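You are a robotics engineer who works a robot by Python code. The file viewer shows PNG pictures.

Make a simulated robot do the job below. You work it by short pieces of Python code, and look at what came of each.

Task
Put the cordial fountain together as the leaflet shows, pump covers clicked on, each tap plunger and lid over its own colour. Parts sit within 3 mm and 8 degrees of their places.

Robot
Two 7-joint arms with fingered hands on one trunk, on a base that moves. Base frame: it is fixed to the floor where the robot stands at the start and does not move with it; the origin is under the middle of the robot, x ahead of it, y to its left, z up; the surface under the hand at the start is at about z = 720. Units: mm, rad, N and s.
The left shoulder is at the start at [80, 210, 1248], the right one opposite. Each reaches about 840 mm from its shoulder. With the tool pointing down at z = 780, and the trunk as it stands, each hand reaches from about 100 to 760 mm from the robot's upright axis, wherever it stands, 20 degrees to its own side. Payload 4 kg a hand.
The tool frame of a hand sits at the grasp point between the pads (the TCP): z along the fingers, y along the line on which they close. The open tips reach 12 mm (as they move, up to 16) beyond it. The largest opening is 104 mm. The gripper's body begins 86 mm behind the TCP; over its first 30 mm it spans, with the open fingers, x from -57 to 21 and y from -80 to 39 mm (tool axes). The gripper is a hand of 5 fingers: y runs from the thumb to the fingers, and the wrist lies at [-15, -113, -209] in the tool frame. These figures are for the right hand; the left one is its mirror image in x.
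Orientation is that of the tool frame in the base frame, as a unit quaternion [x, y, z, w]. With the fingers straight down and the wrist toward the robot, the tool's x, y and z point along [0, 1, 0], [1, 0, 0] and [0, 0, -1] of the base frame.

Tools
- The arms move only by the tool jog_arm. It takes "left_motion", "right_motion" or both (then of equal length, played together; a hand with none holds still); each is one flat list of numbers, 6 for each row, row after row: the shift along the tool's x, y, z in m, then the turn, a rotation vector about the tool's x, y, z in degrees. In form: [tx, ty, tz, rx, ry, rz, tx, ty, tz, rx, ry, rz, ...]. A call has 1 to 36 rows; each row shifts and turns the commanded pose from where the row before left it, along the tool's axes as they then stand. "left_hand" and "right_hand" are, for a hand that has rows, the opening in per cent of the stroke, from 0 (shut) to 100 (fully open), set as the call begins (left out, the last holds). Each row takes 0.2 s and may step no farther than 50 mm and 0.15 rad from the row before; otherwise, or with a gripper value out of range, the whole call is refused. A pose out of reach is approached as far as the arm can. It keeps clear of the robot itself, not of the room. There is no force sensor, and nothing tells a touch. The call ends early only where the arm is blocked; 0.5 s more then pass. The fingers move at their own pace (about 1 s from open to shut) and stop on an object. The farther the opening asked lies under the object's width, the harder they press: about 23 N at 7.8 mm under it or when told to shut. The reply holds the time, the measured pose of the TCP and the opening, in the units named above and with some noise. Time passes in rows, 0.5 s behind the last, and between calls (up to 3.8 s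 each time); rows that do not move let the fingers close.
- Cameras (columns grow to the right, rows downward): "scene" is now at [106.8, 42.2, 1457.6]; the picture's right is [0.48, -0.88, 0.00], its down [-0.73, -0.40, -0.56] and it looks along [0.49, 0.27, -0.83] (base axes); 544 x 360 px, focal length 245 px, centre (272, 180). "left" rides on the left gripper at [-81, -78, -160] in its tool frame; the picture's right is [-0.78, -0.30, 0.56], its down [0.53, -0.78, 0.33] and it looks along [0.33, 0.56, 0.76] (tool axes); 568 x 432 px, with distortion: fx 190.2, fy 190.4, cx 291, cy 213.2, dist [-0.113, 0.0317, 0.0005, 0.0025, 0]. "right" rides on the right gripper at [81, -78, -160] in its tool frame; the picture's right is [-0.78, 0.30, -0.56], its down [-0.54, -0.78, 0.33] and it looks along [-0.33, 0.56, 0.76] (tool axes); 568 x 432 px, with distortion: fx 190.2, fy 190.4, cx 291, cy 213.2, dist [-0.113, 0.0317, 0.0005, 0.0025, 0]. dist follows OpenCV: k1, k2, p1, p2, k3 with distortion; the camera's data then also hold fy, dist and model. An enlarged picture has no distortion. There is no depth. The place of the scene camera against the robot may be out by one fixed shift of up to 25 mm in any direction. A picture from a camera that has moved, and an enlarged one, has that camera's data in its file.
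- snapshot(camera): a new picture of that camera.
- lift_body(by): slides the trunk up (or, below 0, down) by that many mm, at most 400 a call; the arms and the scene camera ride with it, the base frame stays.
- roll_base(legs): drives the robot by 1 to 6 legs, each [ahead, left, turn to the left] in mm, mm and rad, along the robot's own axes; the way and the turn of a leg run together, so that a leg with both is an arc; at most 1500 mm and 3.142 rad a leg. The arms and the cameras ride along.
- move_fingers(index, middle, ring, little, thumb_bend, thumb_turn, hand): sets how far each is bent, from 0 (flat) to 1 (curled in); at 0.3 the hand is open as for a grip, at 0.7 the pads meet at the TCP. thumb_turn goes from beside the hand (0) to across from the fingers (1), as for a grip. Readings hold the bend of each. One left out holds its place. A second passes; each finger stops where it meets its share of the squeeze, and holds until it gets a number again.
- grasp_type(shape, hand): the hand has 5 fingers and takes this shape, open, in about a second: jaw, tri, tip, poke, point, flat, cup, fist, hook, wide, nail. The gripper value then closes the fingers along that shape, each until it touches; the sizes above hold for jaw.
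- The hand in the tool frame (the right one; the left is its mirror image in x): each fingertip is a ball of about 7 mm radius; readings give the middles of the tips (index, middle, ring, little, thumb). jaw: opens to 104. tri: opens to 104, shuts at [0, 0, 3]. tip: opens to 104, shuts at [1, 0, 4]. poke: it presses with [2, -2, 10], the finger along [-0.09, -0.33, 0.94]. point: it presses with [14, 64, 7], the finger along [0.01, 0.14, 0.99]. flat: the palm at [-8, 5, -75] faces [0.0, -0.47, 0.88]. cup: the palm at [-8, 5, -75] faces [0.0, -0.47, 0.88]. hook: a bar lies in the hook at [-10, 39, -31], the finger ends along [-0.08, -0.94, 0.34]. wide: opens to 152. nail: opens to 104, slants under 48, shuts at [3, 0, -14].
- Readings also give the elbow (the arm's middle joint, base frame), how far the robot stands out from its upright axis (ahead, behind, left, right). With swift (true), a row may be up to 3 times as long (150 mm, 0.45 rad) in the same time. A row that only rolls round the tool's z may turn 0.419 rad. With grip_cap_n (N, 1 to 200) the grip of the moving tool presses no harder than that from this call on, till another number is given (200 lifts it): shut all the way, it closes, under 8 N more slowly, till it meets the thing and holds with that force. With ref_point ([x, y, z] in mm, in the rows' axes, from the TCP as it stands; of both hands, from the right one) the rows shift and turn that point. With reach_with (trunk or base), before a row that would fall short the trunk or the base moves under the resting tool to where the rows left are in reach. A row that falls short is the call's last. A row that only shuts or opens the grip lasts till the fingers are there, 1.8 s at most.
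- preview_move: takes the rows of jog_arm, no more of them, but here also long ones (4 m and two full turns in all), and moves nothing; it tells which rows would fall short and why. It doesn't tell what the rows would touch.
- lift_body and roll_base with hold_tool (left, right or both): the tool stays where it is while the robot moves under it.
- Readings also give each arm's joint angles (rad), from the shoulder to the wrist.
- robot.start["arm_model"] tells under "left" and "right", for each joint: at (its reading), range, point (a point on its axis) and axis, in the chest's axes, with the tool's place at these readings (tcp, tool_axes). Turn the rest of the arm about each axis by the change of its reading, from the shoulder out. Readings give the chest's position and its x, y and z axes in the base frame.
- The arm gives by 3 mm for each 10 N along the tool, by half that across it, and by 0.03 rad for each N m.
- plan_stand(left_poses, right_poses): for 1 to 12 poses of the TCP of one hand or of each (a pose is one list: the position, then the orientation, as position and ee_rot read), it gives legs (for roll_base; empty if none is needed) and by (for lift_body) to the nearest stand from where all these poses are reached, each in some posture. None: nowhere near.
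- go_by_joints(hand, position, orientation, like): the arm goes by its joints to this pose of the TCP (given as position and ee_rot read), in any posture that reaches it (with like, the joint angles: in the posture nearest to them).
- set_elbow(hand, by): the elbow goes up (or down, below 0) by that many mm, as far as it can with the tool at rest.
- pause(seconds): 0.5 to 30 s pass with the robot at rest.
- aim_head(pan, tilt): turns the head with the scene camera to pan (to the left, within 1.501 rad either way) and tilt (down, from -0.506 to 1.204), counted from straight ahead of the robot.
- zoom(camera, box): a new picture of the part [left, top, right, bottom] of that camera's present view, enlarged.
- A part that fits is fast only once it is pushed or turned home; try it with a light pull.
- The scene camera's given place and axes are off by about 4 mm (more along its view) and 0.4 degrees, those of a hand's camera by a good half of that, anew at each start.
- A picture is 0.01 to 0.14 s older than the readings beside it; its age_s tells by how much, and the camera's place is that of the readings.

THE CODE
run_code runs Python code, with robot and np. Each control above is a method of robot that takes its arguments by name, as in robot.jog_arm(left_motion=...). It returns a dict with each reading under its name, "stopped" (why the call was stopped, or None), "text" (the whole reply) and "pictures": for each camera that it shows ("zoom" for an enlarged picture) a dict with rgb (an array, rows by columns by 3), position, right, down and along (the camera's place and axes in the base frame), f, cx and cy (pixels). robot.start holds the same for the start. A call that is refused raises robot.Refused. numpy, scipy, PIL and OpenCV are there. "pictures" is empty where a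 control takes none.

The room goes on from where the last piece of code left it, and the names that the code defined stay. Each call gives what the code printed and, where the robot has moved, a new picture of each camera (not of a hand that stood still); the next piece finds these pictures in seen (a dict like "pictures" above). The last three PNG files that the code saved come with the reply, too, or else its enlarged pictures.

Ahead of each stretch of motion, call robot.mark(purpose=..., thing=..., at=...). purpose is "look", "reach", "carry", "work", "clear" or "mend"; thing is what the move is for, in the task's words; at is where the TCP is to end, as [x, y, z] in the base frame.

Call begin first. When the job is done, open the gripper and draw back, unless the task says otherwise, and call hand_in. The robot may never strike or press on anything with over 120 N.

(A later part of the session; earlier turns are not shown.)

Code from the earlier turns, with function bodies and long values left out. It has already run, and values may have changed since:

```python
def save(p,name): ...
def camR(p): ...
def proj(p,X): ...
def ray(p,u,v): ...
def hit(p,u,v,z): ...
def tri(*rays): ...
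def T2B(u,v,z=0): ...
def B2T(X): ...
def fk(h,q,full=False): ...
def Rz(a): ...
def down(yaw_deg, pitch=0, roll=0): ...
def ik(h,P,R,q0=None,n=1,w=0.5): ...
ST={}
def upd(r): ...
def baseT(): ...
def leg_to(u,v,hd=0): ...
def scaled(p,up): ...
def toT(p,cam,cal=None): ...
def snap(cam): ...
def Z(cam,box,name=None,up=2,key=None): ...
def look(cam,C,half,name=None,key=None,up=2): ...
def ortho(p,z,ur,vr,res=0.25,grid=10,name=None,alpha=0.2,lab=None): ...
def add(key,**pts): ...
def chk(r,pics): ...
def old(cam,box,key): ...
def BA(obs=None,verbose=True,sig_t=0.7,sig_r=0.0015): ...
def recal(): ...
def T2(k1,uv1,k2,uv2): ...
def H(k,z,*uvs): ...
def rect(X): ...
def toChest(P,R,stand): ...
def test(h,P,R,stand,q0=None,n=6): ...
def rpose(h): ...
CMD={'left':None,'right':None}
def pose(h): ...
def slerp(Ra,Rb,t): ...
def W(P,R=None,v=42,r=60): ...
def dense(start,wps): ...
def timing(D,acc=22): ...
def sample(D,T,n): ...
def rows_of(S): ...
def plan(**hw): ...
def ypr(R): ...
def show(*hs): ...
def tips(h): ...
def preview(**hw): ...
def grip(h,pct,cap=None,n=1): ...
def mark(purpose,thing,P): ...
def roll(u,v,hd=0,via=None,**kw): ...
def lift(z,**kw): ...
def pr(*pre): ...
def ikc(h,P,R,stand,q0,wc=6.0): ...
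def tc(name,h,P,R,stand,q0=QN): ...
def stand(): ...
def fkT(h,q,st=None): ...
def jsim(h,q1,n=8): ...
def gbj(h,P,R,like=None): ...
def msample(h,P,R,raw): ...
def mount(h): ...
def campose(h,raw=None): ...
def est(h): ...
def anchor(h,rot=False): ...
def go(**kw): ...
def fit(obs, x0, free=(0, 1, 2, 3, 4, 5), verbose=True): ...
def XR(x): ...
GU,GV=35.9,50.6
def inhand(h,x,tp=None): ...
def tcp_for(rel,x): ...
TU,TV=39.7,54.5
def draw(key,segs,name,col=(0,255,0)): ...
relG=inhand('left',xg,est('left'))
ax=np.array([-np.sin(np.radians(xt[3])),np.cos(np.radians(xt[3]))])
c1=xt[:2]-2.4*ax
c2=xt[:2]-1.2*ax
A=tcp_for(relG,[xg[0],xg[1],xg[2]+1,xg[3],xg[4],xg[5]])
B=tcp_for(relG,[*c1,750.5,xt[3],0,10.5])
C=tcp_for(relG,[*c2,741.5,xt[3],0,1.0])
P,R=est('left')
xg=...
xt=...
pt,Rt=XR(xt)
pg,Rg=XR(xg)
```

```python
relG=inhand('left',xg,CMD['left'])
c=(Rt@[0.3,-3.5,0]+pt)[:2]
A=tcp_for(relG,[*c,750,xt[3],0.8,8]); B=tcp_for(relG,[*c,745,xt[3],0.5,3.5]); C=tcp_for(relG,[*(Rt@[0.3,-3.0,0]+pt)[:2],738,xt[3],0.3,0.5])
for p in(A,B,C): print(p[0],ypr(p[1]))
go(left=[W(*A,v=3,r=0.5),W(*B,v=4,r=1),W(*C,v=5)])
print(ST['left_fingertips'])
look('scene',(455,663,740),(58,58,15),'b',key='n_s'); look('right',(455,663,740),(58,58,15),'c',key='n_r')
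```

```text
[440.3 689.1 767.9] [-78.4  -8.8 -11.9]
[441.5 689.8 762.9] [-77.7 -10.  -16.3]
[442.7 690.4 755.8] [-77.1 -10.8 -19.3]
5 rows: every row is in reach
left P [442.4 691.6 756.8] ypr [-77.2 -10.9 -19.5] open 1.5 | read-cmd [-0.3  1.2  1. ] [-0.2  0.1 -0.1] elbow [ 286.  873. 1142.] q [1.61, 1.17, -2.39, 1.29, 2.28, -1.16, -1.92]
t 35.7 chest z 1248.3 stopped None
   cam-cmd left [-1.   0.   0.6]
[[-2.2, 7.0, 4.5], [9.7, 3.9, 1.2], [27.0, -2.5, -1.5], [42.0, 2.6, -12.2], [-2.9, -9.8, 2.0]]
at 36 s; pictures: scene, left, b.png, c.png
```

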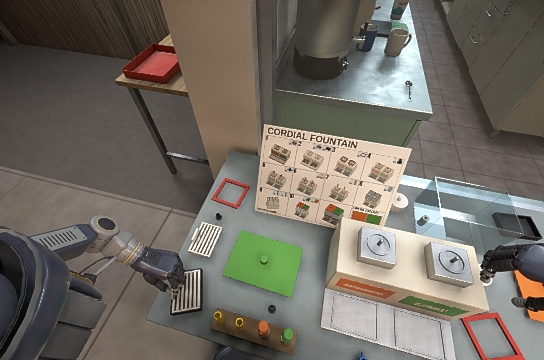

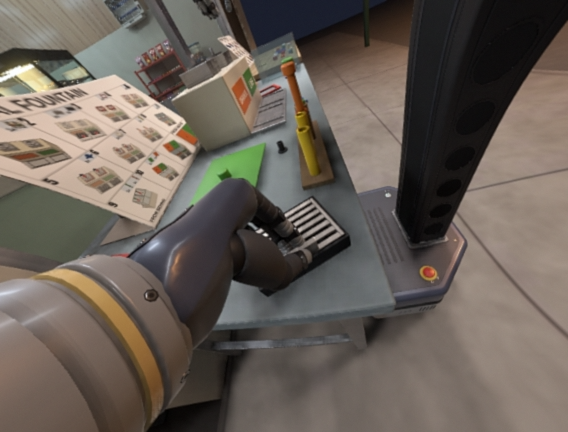

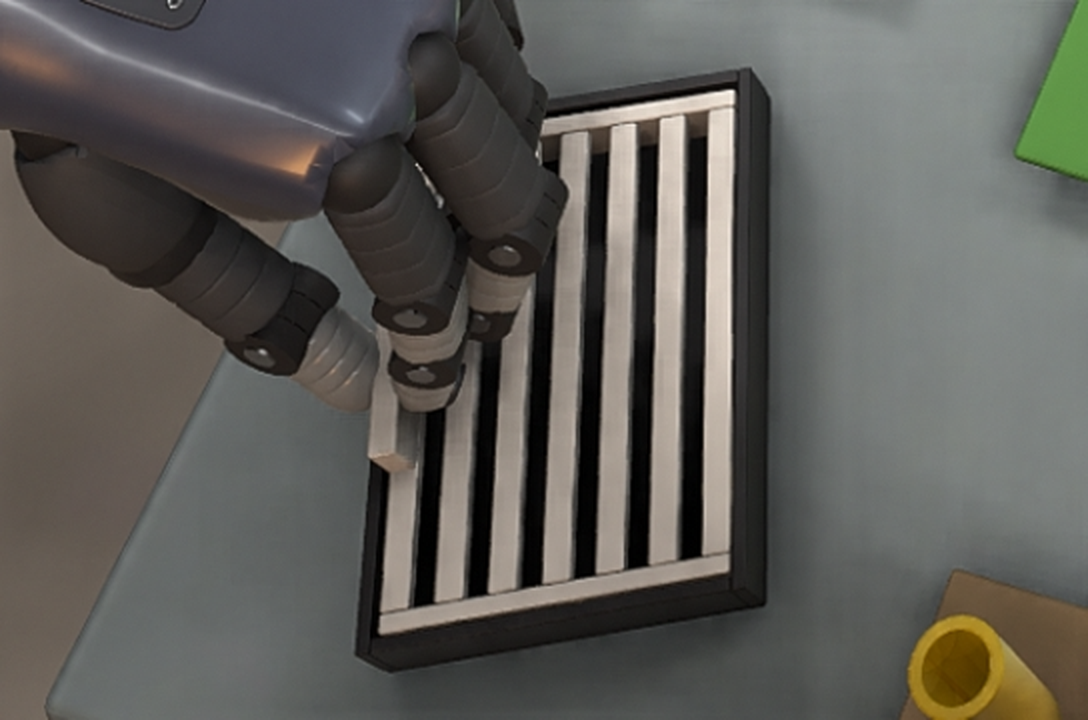

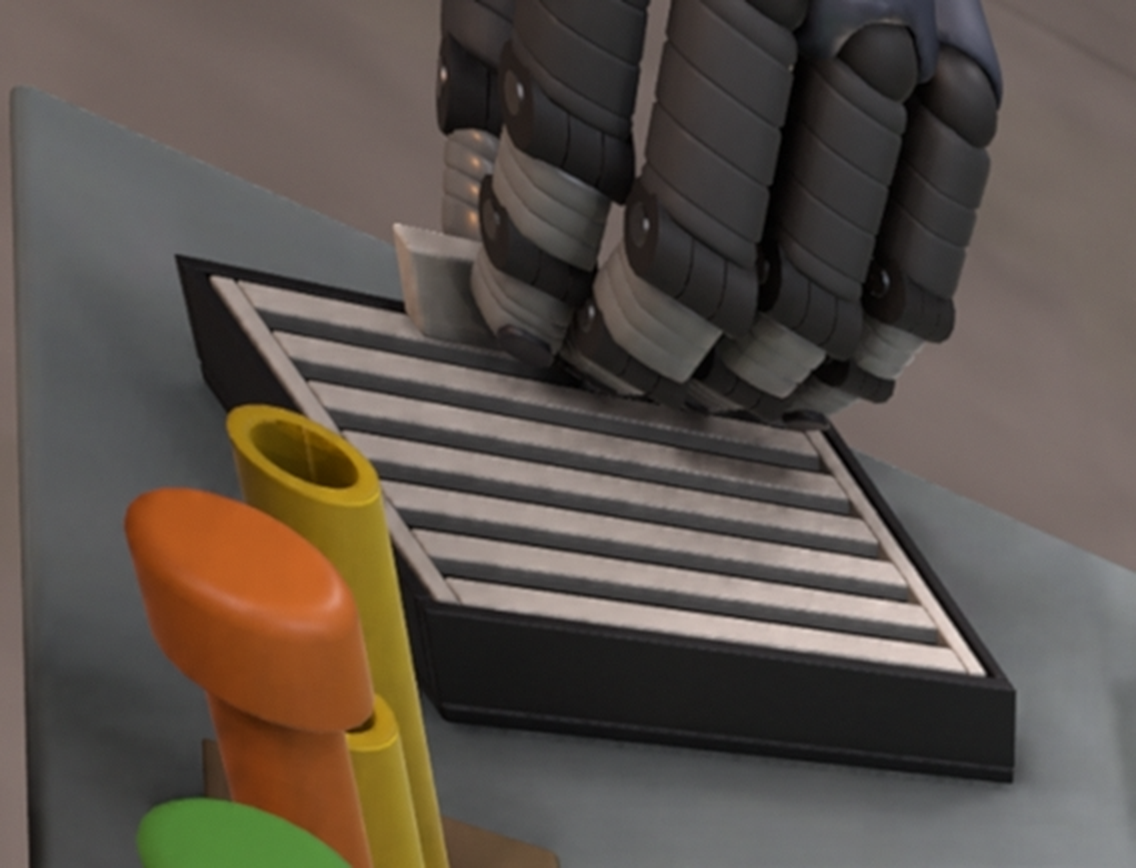

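```python
xt=fit([('n_s',(TU,TV,0),(750,68)),('n_s',(TU,-TV,0),(745,590)),('n_s',(-TU,-TV,0),(355,654)),('n_s',(TU,-TV,-21.5),(765,604)),('n_s',(-TU,-TV,-21.5),(387,673)),
   ('n_r',(-TU,-TV,0),(175,254)),('n_r',(TU,TV,0),(1016,688)),('n_r',(TU,TV,-21.5),(1013,782)),('n_r',(TU,-TV,-21.5),(443,720))],[455,666,741,-68,0,0])
pt,Rt=XR([xt[0],xt[1],740,xt[3],0,0])
Pg=pt+Rt@[10,0,0]; Rw=down(xt[3]+90,0,8)
P=CMD['left'][0]
Lw=[W(P+[0,0,45],r=25,v=25),W((Pg[0],Pg[1],800),Rw)]
preview(left=Lw+[W((Pg[0],Pg[1],725),Rw)])
preview(left=Lw+[W((Pg[0],Pg[1],725),Rw),W((490,660,790),Rw),W((500,400,800),down(-60,0,8)),W((497,205,790),down(-90,0,8)),W((497,205,735),down(-90,0,8))])
```

```text
fit [455.  664.3 736.3 -66.7   0.4   0.3] sd [0.1 0.3 0.3 0.2 0.4 0.3] res [3.0, 4.0, 2.0, 1.0, 4.0, 2.0, 6.0, 4.0, 1.0]
18 rows: left hand would fall short: row 8, 9, 10, 11, 12, 13, 14, 15, 16, 17, 18 (row 8: joint 1, 3 at its end (1 is at the shoulder); short by 3.0 mm and 0.122 rad; another posture of the arm reaches the last pose; with reach_with the robot looks for a place from which the rows are in reach)
34 rows: left hand would fall short: row 7, 8, 9, 10, 11, 12, 13, 14, 15, 16, 22, 24, 27, 28, 29, 30, 31, 32, 33, 34 (row 7: joint 1, 3 at its end (1 is at the shoulder); short by 2.0 mm and 0.07 rad; another posture of the arm reaches the last pose; with reach_with the robot looks for a place from which the rows are in reach)
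at 36 s; pictures: scene
```

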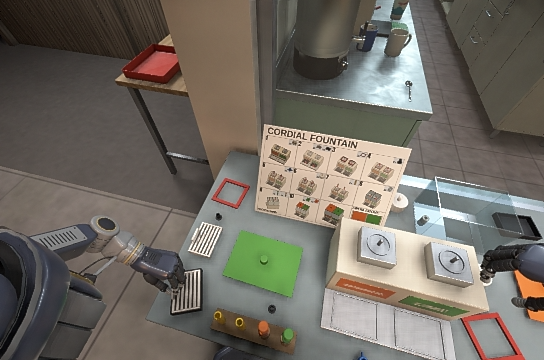

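```python
for st in[(120,380,0,1249),(60,380,0,1249),(60,330,0,1249),(100,300,0,1249),(100,430,0.0,1249),(120,380,0.5,1200)]:
    print(st)
    q=tc('T1','left',(Pg[0],Pg[1],730),Rw,st)
    q=tc('mid','left',(500,450,800),down(-40,0,8),st,q)
    q=tc('pk','left',(497,205,740),down(-90,0,8),st,q)
    q=tc('G1','right',(608,707,750),down(88),st,[-0.7,0.9,-0.6,0.6,0.9,-0.8,-0.6])
```

```text
(120, 380, 0, 1249)
T1 err 0.0 [0.18, -0.41, -0.08, 1.77, -0.44, -0.81, 0.46] margin 0.75 elbow [ 64. 567. 980.]
mid err 0.0 [-0.42, -0.19, 0.05, 1.87, 0.11, -1.03, -0.4] margin 0.69 elbow [128. 620. 957.]
pk err 0.0 [-0.26, 0.47, -0.83, 1.09, 0.68, -0.84, -0.78] margin 1.05 elbow [322. 571. 974.]
G1 err 49.8 [-0.81, 1.06, 0.07, 0.05, 0.61, -0.57, -1.18] margin 0.02 elbow [ 371.  353. 1083.]
(60, 380, 0, 1249)
T1 err 0.0 [0.38, -0.21, -0.28, 1.64, -0.43, -0.88, 0.41] margin 0.93 elbow [ 62. 564. 958.]
mid err 0.0 [0.09, 0.01, -0.38, 1.7, 0.16, -1.07, -0.49] margin 0.86 elbow [122. 595. 948.]
pk err 0.0 [-0.3, 0.63, -0.79, 0.85, 0.87, -0.8, -0.95] margin 0.82 elbow [301. 553. 997.]
G1 err 80.5 [-0.76, 1.07, 0.22, 0.05, 0.51, -0.53, -1.26] margin 0.02 elbow [ 320.  348. 1087.]
(60, 330, 0, 1249)
T1 err 0.0 [0.37, -0.17, -0.1, 1.62, -0.27, -0.83, 0.2] margin 0.94 elbow [ 72. 515. 956.]
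mid err 0.0 [-0.38, -0.03, 0.27, 1.73, 0.28, -1.11, -0.68] margin 0.83 elbow [111. 545. 948.]
pk err 0.0 [-0.09, 0.55, -0.89, 1.01, 0.87, -0.86, -1.0] margin 0.97 elbow [285. 542. 985.]
G1 err 106.9 [-0.82, 1.08, 0.23, 0.05, 0.49, -0.45, -1.21] margin 0.02 elbow [ 309.  309. 1088.]
(100, 300, 0, 1249)
T1 err 0.0 [0.4, -0.27, 0.03, 1.69, -0.12, -0.78, -0.02] margin 0.88 elbow [ 89. 470. 963.]
mid err 0.0 [-0.53, -0.2, 0.46, 1.85, 0.38, -1.08, -0.71] margin 0.71 elbow [109. 540. 957.]
pk err 0.0 [0.1, 0.37, -0.96, 1.23, 0.75, -0.94, -1.0] margin 1.07 elbow [276. 536. 964.]
G1 err 104.0 [-0.89, 1.07, 0.13, 0.05, 0.55, -0.42, -1.13] margin 0.02 elbow [ 336.  289. 1087.]
(100, 430, 0.0, 1249)
T1 err 0.0 [0.2, -0.34, -0.29, 1.72, -0.6, -0.92, 0.66] margin 0.81 elbow [ 62. 622. 971.]
mid err 0.0 [-0.27, -0.06, -0.23, 1.76, -0.0, -1.05, -0.25] margin 0.81 elbow [145. 653. 949.]
pk err 0.0 [-0.47, 0.64, -0.76, 0.83, 0.77, -0.75, -0.77] margin 0.79 elbow [334. 575. 998.]
G1 err 35.6 [-0.72, 1.05, 0.09, 0.05, 0.62, -0.65, -1.27] margin 0.02 elbow [ 366.  387. 1082.]
(120, 380, 0.5, 1200)
T1 err 0.0 [0.1, -0.03, -0.6, 1.66, -0.41, -1.1, 0.44] margin 0.91 elbow [ 62. 597. 899.]
mid err 0.0 [0.05, 0.37, -1.05, 1.65, 0.31, -1.17, -0.19] margin 0.84 elbow [165. 668. 916.]
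pk err 0.0 [-0.8, 0.84, -0.91, 0.74, 1.07, -0.84, -0.95] margin 0.70 elbow [299. 553. 990.]
G1 err 0.0 [-0.04, 0.82, -0.79, 0.75, 0.93, -0.88, -0.65] margin 0.72 elbow [479. 328. 985.]
at 36 s; pictures: none, as the robot has not moved
```

```python
mark('clear','drip grate in the left tray',(443,690,810))
grip('left',24)
P=CMD['left'][0]
go(left=[W(P+[0,0,55],down(-70,-4,-8),v=30)])
mark('reach','left drip tray with its grate',(Pg[0],Pg[1],735))
roll(120,380,0.45,hold_tool='both'); show()
```

```text
left P [442.3 691.7 756.7] ypr [-77.2 -10.9 -19.5] open 23.8 | read-cmd [-0.4  1.3  0.9] [-0.2  0.1 -0.1] elbow [ 286.  873. 1142.] q [1.61, 1.17, -2.39, 1.29, 2.28, -1.15, -1.92]
t 37.2 chest z 1248.3 stopped None
[[-5.7, 19.4, 3.1], [11.2, 19.2, 3.6], [27.4, 21.2, 0.4], [42.4, 21.9, -11.8], [-0.2, -20.2, 3.3]]
4 rows: every row is in reach
left P [440.1 691.9 812. ] ypr [-69.9  -3.8  -8.2] open 23.7 | read-cmd [-2.6  1.5  1.2] [0.1 0.2 0.1] elbow [ 222.  876. 1210.] q [1.84, 1.39, -2.41, 1.72, 2.17, -0.84, -1.76]
t 38.4 chest z 1251.5 stopped None
   cam-cmd left [-2.  -0.1  1.7]
base [141.2 384.6   0.4] None
left P [443.4 689.4 812. ] ypr [-70.2  -3.8  -8. ] open 23.7 elbow [ 193.  891. 1162.] q [0.95, 1.24, -2.09, 1.35, 2.2, -0.93, -1.51]
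right P [ 556.5   17.7 1000.9] ypr [49.8  0.1 -0. ] open 36.6 elbow [ 288.   26. 1015.] q [1.87, 0.73, -0.73, 1.72, 1.3, -1.98, -1.03]
t 42.2 chest z 1249.9 stopped None
at 42 s; pictures: scene, left
```

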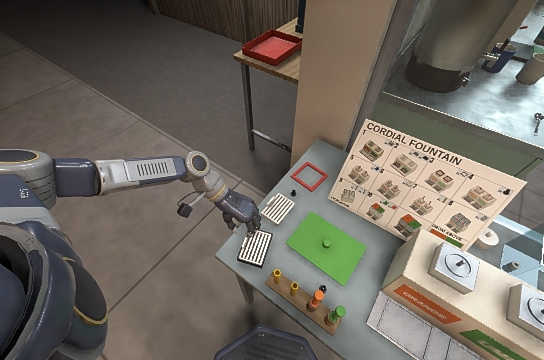

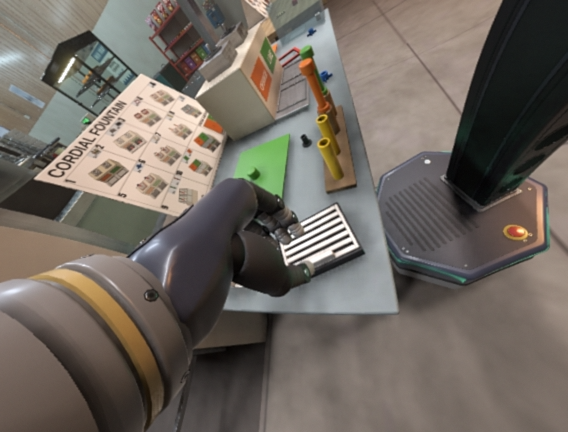

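```python
print(np.round(baseT(),3).tolist())
look('left',(455,664,740),(58,58,10),'a',key='p_l')
Lw=[W((Pg[0],Pg[1],805),Rw)]
preview(left=Lw+[W((Pg[0],Pg[1],725),Rw)])
preview(left=Lw+[W((Pg[0],Pg[1],725),Rw),W((490,660,790),Rw),W((500,400,800),down(-60,0,8)),W((497,205,790),down(-90,0,8)),W((497,205,735),down(-90,0,8))])
```

```text
[141.184, 384.587, 0.368]
16 rows: every row is in reach
32 rows: every row is in reach
at 42 s; pictures: scene, a.png
```

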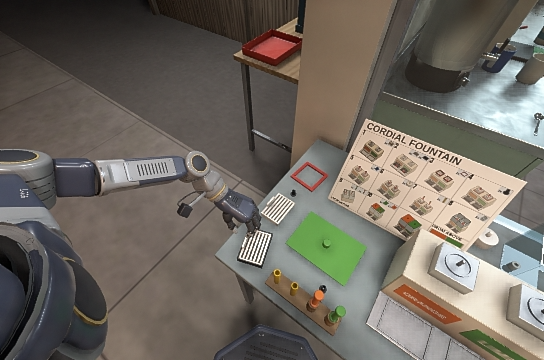

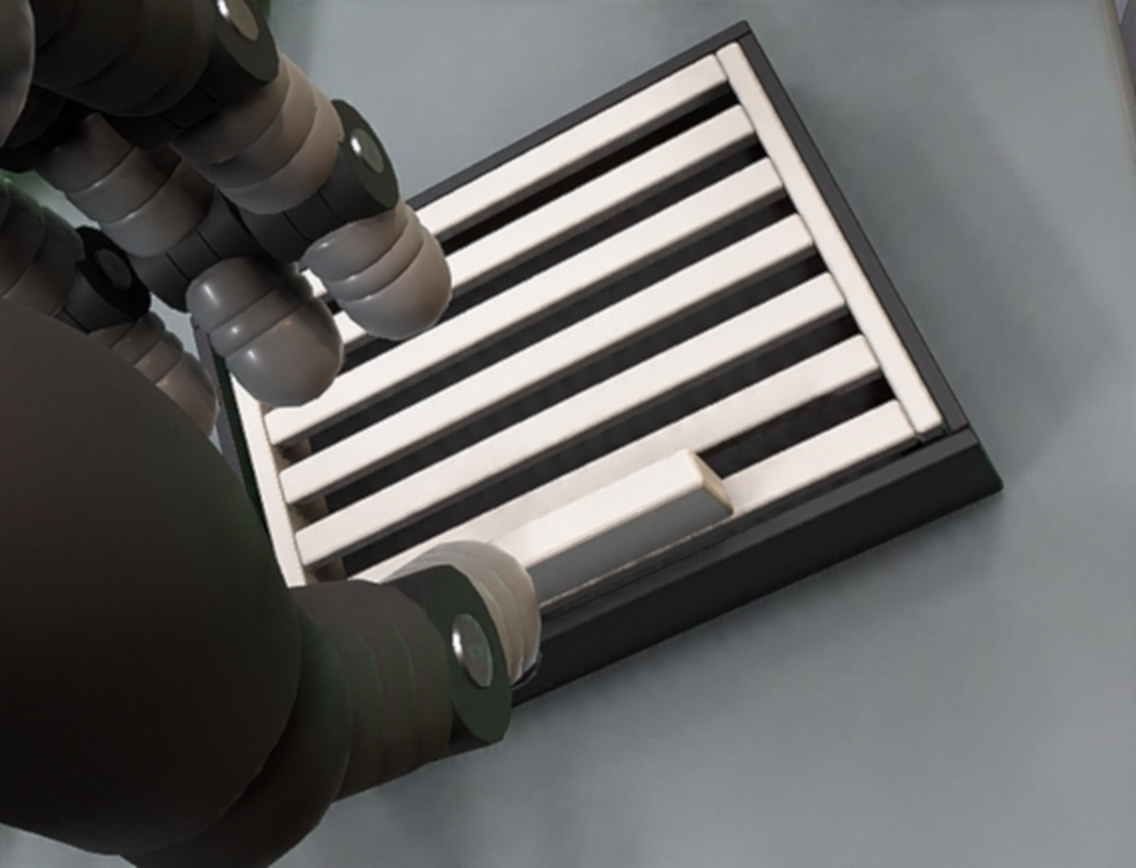

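```python
def shape(h,s):
    r=upd(robot.grasp_type(shape=s,hand=h)); print(s,ST[h+'_opening'],ST[h+'_fingertips']); return r
shape('left','wide')
go(left=[W((Pg[0],Pg[1],790),Rw,r=20),W((Pg[0],Pg[1],765),Rw,v=20)],lg=86)
print(ST['left_fingertips']); print(tips('left'))
look('left',(455,664,745),(70,70,20),'a',key='p_l'); look('scene',(455,664,750),(75,75,20),'b',key='p_s')
```

```text
wide 148.2 [[-5.6, 82.3, -13.4], [10.9, 78.6, -9.0], [28.1, 80.1, -13.9], [47.6, 74.1, -33.9], [1.2, -81.9, -13.4]]
15 rows: every row is in reach
left P [460.6 657.  765.3] ypr [23.5  0.2  7.8] open 130.6 | read-cmd [1.6 1.9 0.3] [-0.2  0.1  0.2] elbow [ 162.  387. 1047.] q [1.37, -0.79, -0.93, 1.75, -0.45, -0.63, -0.53]
t 48.4 chest z 1249.8 stopped None
   cam-cmd left [-0.   0.2  0.5]
[[-6.6, 71.6, -4.9], [10.8, 72.2, -3.8], [28.7, 73.5, -8.2], [43.6, 71.1, -28.6], [0.0, -73.2, -5.9]]
[[529.1 678.9 769.1]
 [522.7 695.1 770.3]
 [517.1 711.3 777.1]
 [510.2 721.4 799.4]
 [393.8 627.  771.3]]
at 48 s; pictures: scene, left, a.png, b.png
```

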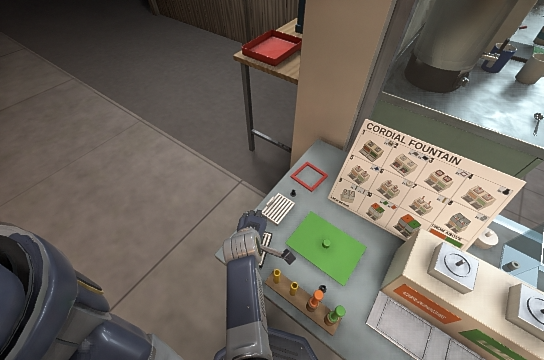

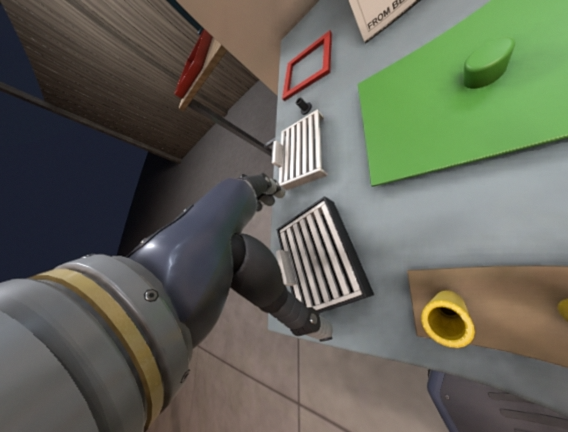

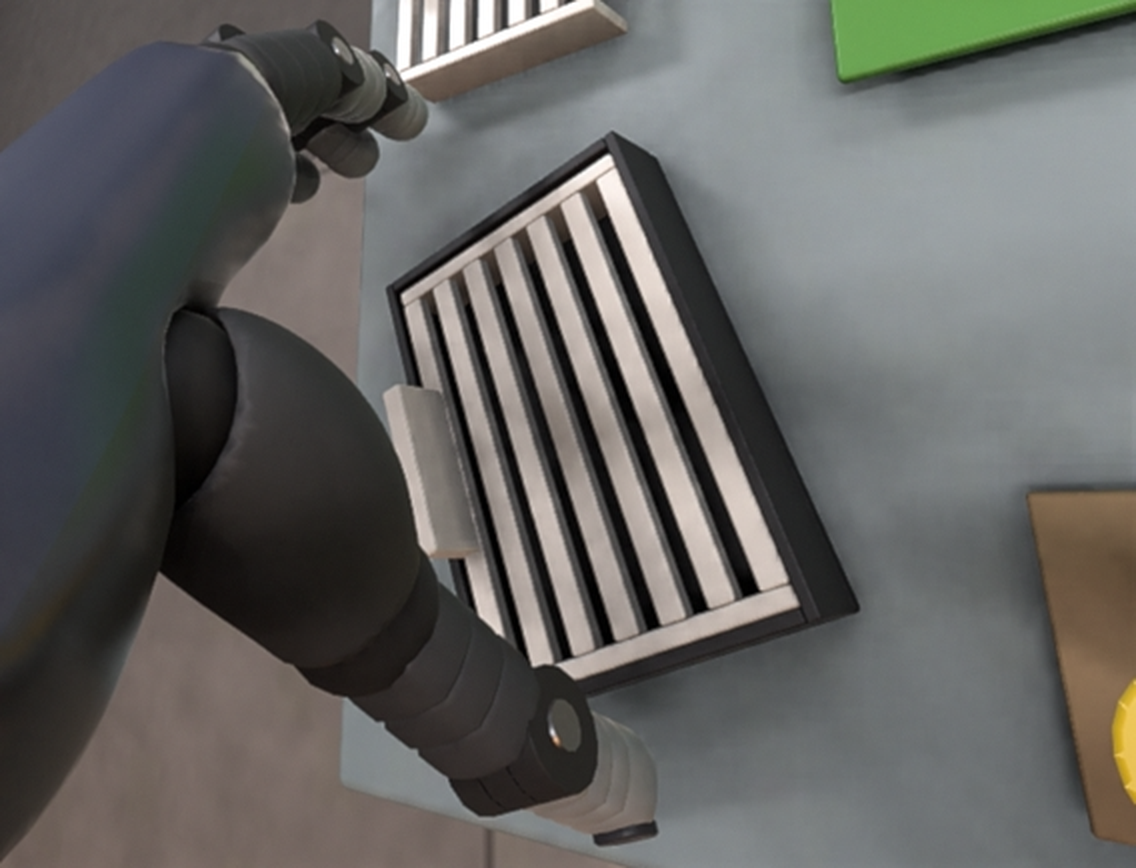

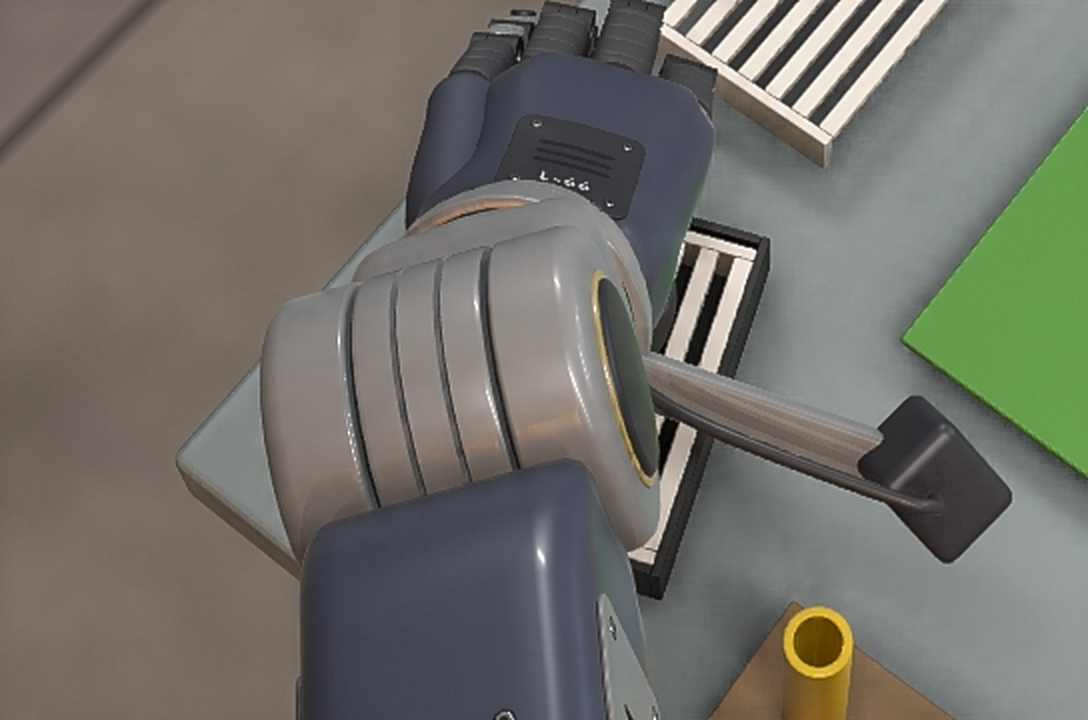

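```python
x=fit([('p_l',(TU,TV,0),(611,130)),('p_l',(-TU,TV,0),(387,288)),('p_l',(TU,-TV,0),(820,617)),('p_l',(TU,-TV,-21.5),(860,608)),('p_l',(TU,TV,-21.5),(658,158))],[455,664,741,-67,0,0],free=(0,1,2,3))
x=fit([('p_l',(TU,TV,0),(611,130)),('p_l',(-TU,TV,0),(387,288)),('p_l',(TU,-TV,0),(820,617)),('p_l',(TU,-TV,-21.5),(860,608)),('p_l',(TU,TV,-21.5),(658,158))],[455,664,741,-67,0,0],free=(0,1,3))
pt,Rt=XR(x); Pg=pt+Rt@[10,0,0]; Rw=down(x[3]+90,0,8)
go(left=[W((Pg[0],Pg[1],732),Rw,v=15)])
grip('left',55,cap=12,n=6)
look('left',(455,664,735),(70,70,20),'a',key='p_l')
```

```text
fit [454.  654.2 741.  -71.4   0.    0. ] sd [0.2 0.3 0.6 0.2] res [2.0, 1.0, 1.0, 1.0, 1.0]
fit [454.  654.2 741.  -71.4   0.    0. ] sd [0.2 0.2 0.2] res [2.0, 1.0, 1.0, 1.0, 1.0]
left P [457.7 644.2 732.8] ypr [18.5  0.   8.1] open 130.6 | read-cmd [ 0.5 -0.5  0.8] [ 0.1  0.1 -0.1] elbow [ 141.  400. 1032.] q [1.29, -0.71, -0.87, 1.66, -0.34, -0.57, -0.58]
t 49.3 chest z 1249.6 stopped None
   cam-cmd left [-0.   0.9  0.5]
left P [459.  643.8 734.4] ypr [18.6 -0.6  8.2] open 105.9 | read-cmd [ 1.9 -0.9  2.4] [ 0.4 -0.5  0.1] elbow [ 143.  402. 1028.] q [1.29, -0.71, -0.87, 1.66, -0.34, -0.57, -0.58]
t 51.6 chest z 1249.7 stopped None
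[[-6.0, 63.5, 0.0], [11.6, 59.4, 4.3], [27.1, 58.3, 0.2], [43.2, 54.4, -17.1], [0.3, -64.2, -0.5]]
at 52 s; pictures: scene, left, a.png
```

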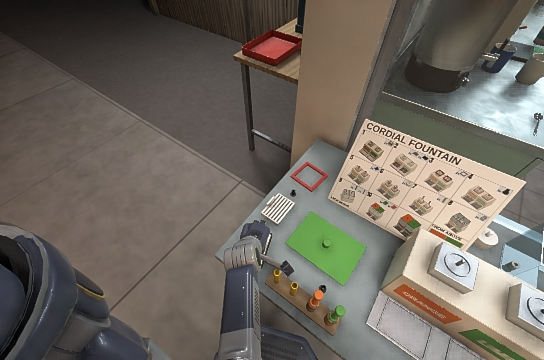

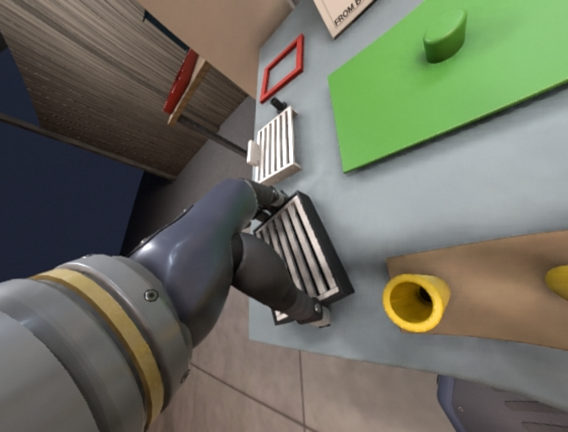

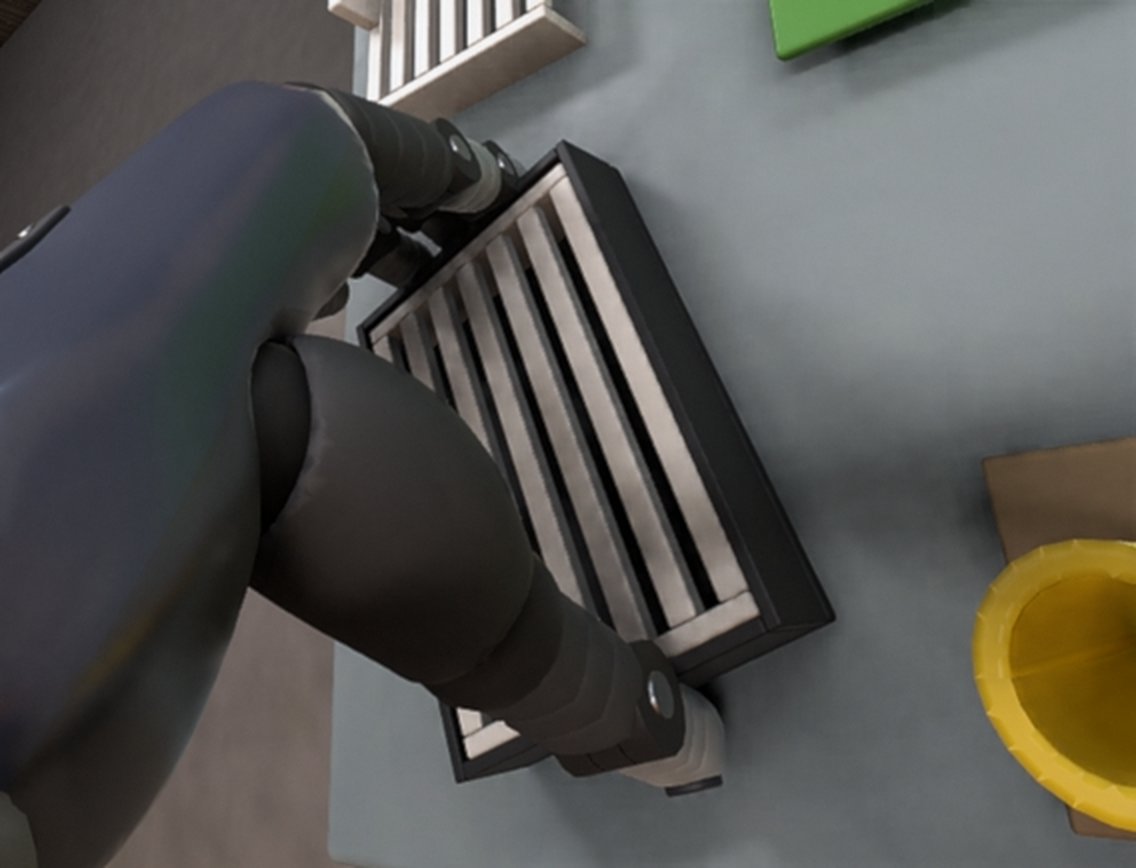

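```python
mark('carry','left drip tray with grate to the orange pocket',(497,205,742))
P=CMD['left'][0]
go(left=[W(P+[0,0,20],v=8,r=10),W(P+[15,-5,60],v=25)],post=2)
print(ST['left_fingertips'])
P=CMD['left'][0]
look('left',P,(70,70,20),'a',key='p_l')
```

```text
5 rows: every row is in reach
left P [472.6 639.5 793. ] ypr [18.5 -0.   8.3] open 82.8 | read-cmd [ 0.4 -0.2  1. ] [ 0.3  0.  -0. ] elbow [ 158.  380. 1053.] q [1.36, -0.82, -1.0, 1.82, -0.47, -0.72, -0.58]
t 53.5 chest z 1249.0 stopped None
   cam-cmd left [-0.3  1.2  2.1]
[[-6.2, 48.1, 3.6], [10.9, 49.3, 3.5], [26.3, 49.0, -0.1], [43.1, 52.1, -16.3], [0.1, -47.3, 4.2]]
at 54 s; pictures: scene, left, a.png
```

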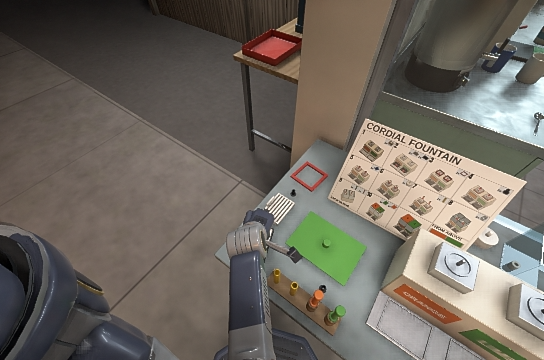

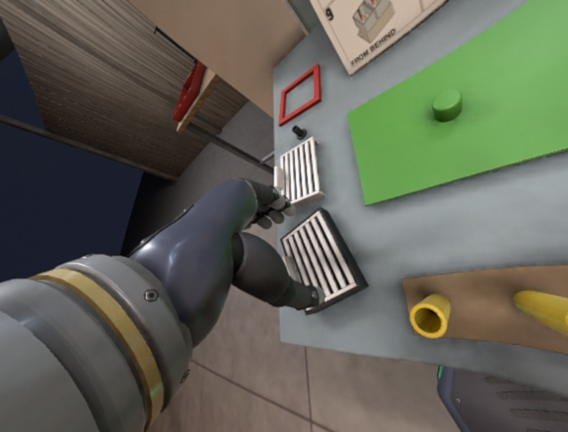

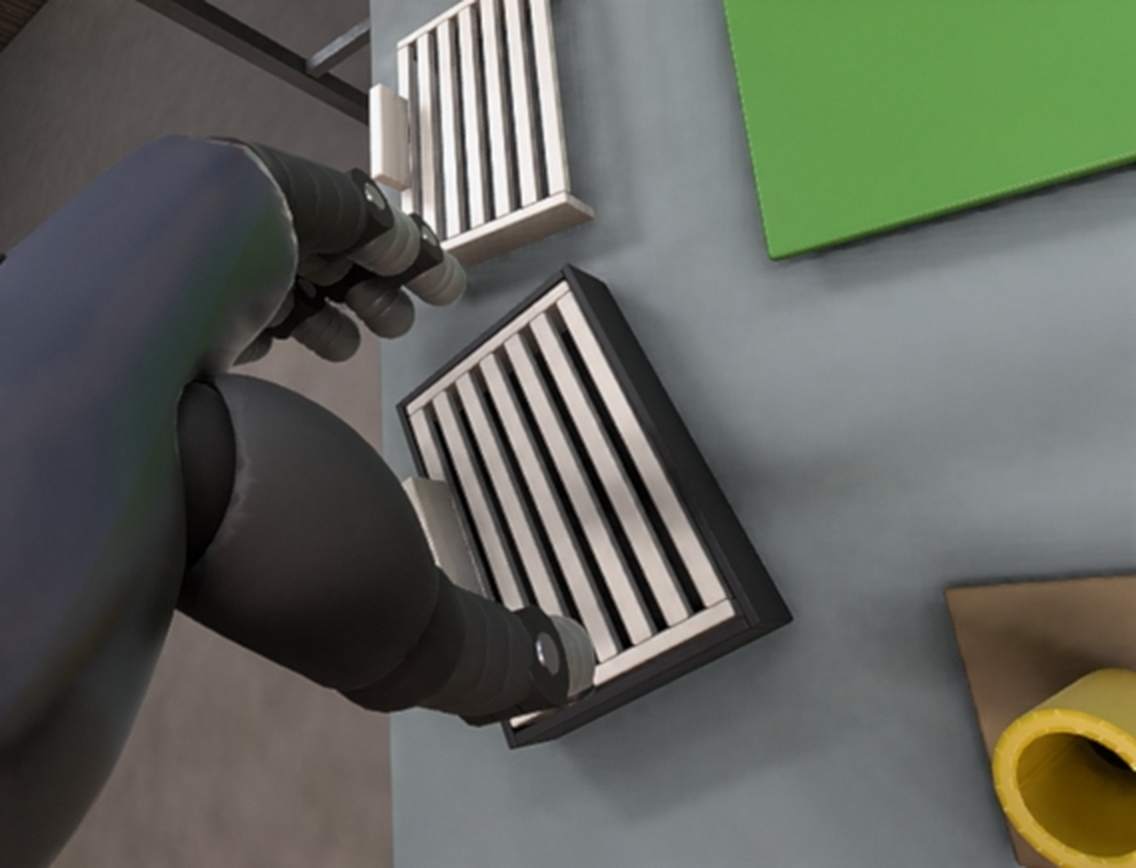

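```python
x=fit([('p_l',(TU,TV,0),(568,264)),('p_l',(-TU,TV,0),(396,406)),('p_l',(TU,-TV,0),(753,627)),('p_l',(TU,-TV,-21.5),(793,619)),('p_l',(TU,TV,-21.5),(604,283)),('p_l',(-TU,-TV,0),(511,748))],[455,654,741,-71,0,0],free=(0,1,3))
pt,Rt=XR(x); Pg=pt+Rt@[8,0,0]; Rw=down(x[3]+90,0,6)
mark('mend','left drip tray: grip again a little higher',(Pg[0],Pg[1],737))
go(left=[W((Pg[0],Pg[1],770),Rw,v=10,r=5),W((Pg[0],Pg[1],737),Rw,v=12)],lg=84)
print(ST['left_fingertips'])
grip('left',0,cap=15,n=6)
look('left',(455,654,735),(70,70,20),'a',key='p_l'); look('right',(455,654,735),(70,70,20),'b',key='p_r')
```

```text
fit [468.6 659.6 741.  -70.4   0.    0. ] sd [0.2 0.2 0.2] res [1.0, 1.0, 5.0, 2.0, 1.0, 3.0]
6 rows: every row is in reach
left P [470.9 652.  736.7] ypr [19.5  0.   6.2] open 128.3 | read-cmd [-0.5 -0.1 -0.3] [ 0.2  0.1 -0.2] elbow [ 154.  409. 1022.] q [1.36, -0.69, -0.94, 1.65, -0.32, -0.62, -0.57]
t 55.2 chest z 1249.0 stopped None
   cam-cmd left [-0.1 -0.1  0.9]
[[-6.5, 69.9, -5.2], [11.3, 71.0, -3.0], [27.1, 72.7, -6.8], [42.1, 65.3, -24.7], [-0.4, -70.2, -5.0]]
left P [471.5 651.3 739.8] ypr [19.5  0.1  6.1] open 101.9 | read-cmd [ 0.2 -0.8  2.8] [ 0.   0.1 -0.2] elbow [ 154.  407. 1024.] q [1.36, -0.69, -0.94, 1.66, -0.33, -0.63, -0.57]
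t 57.8 chest z 1249.0 stopped None
[[-5.4, 60.0, 1.9], [11.4, 58.2, 4.2], [28.3, 57.0, -0.1], [43.4, 53.0, -16.8], [0.3, -64.9, 0.0]]
at 58 s; pictures: scene, left, a.png, b.png
```

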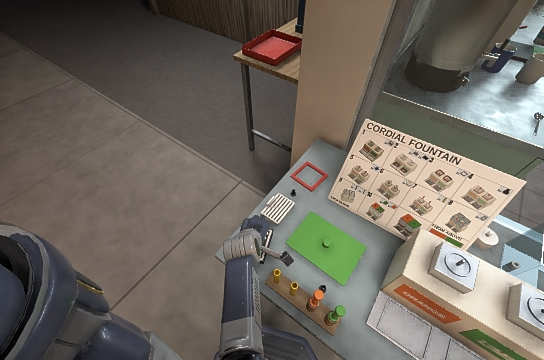

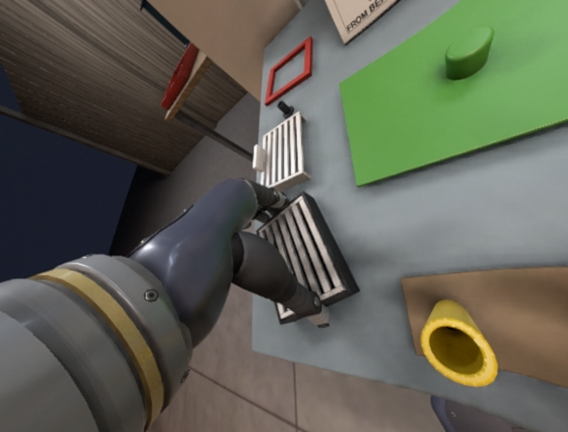

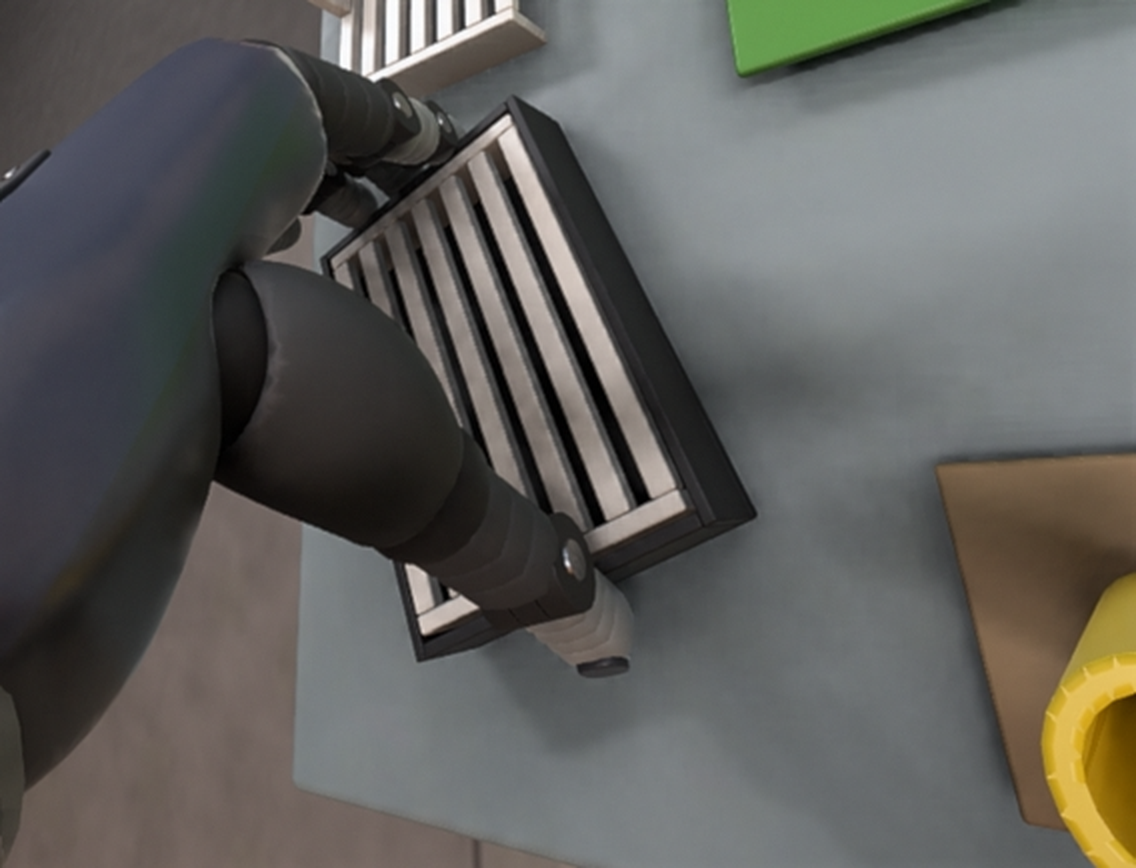

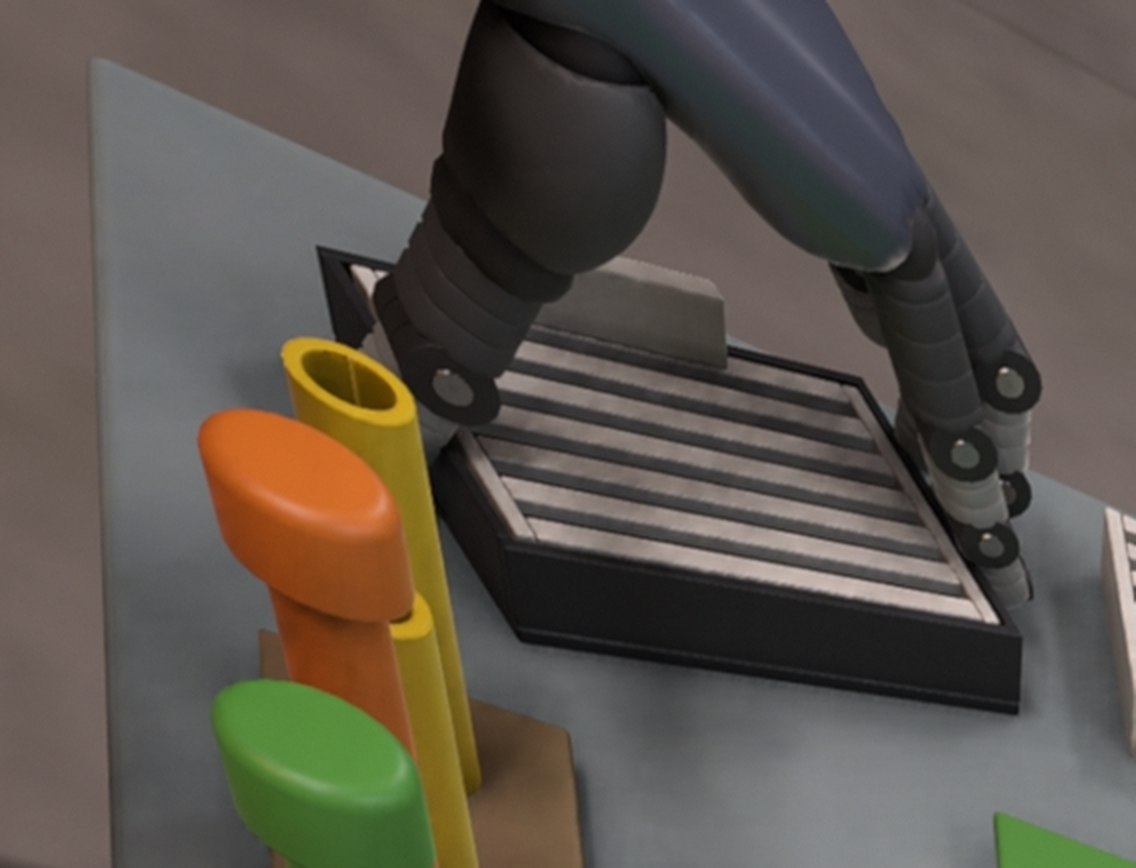

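```python
P=CMD['left'][0]
go(left=[W(P+[0,0,14],v=4)],post=5)
print(ST['left_fingertips'])
look('left',(465,654,745),(70,70,20),'a',key='p_l'); look('right',(465,654,745),(70,70,20),'b',key='p_r')
```

```text
4 rows: every row is in reach
left P [472.6 650.7 751.6] ypr [19.5 -0.1  6.3] open 104.5 | read-cmd [ 1.2 -1.4  0.6] [ 0.3  0.  -0.2] elbow [ 156.  404. 1029.] q [1.36, -0.71, -0.96, 1.7, -0.35, -0.66, -0.56]
t 59.7 chest z 1249.0 stopped None
   cam-cmd left [ 0.8 -1.4  2.3]
[[-5.4, 60.0, 1.9], [11.4, 58.2, 4.2], [27.1, 57.9, 0.9], [43.4, 53.0, -16.8], [1.0, -63.2, 0.1]]
at 60 s; pictures: scene, left, a.png, b.png
```

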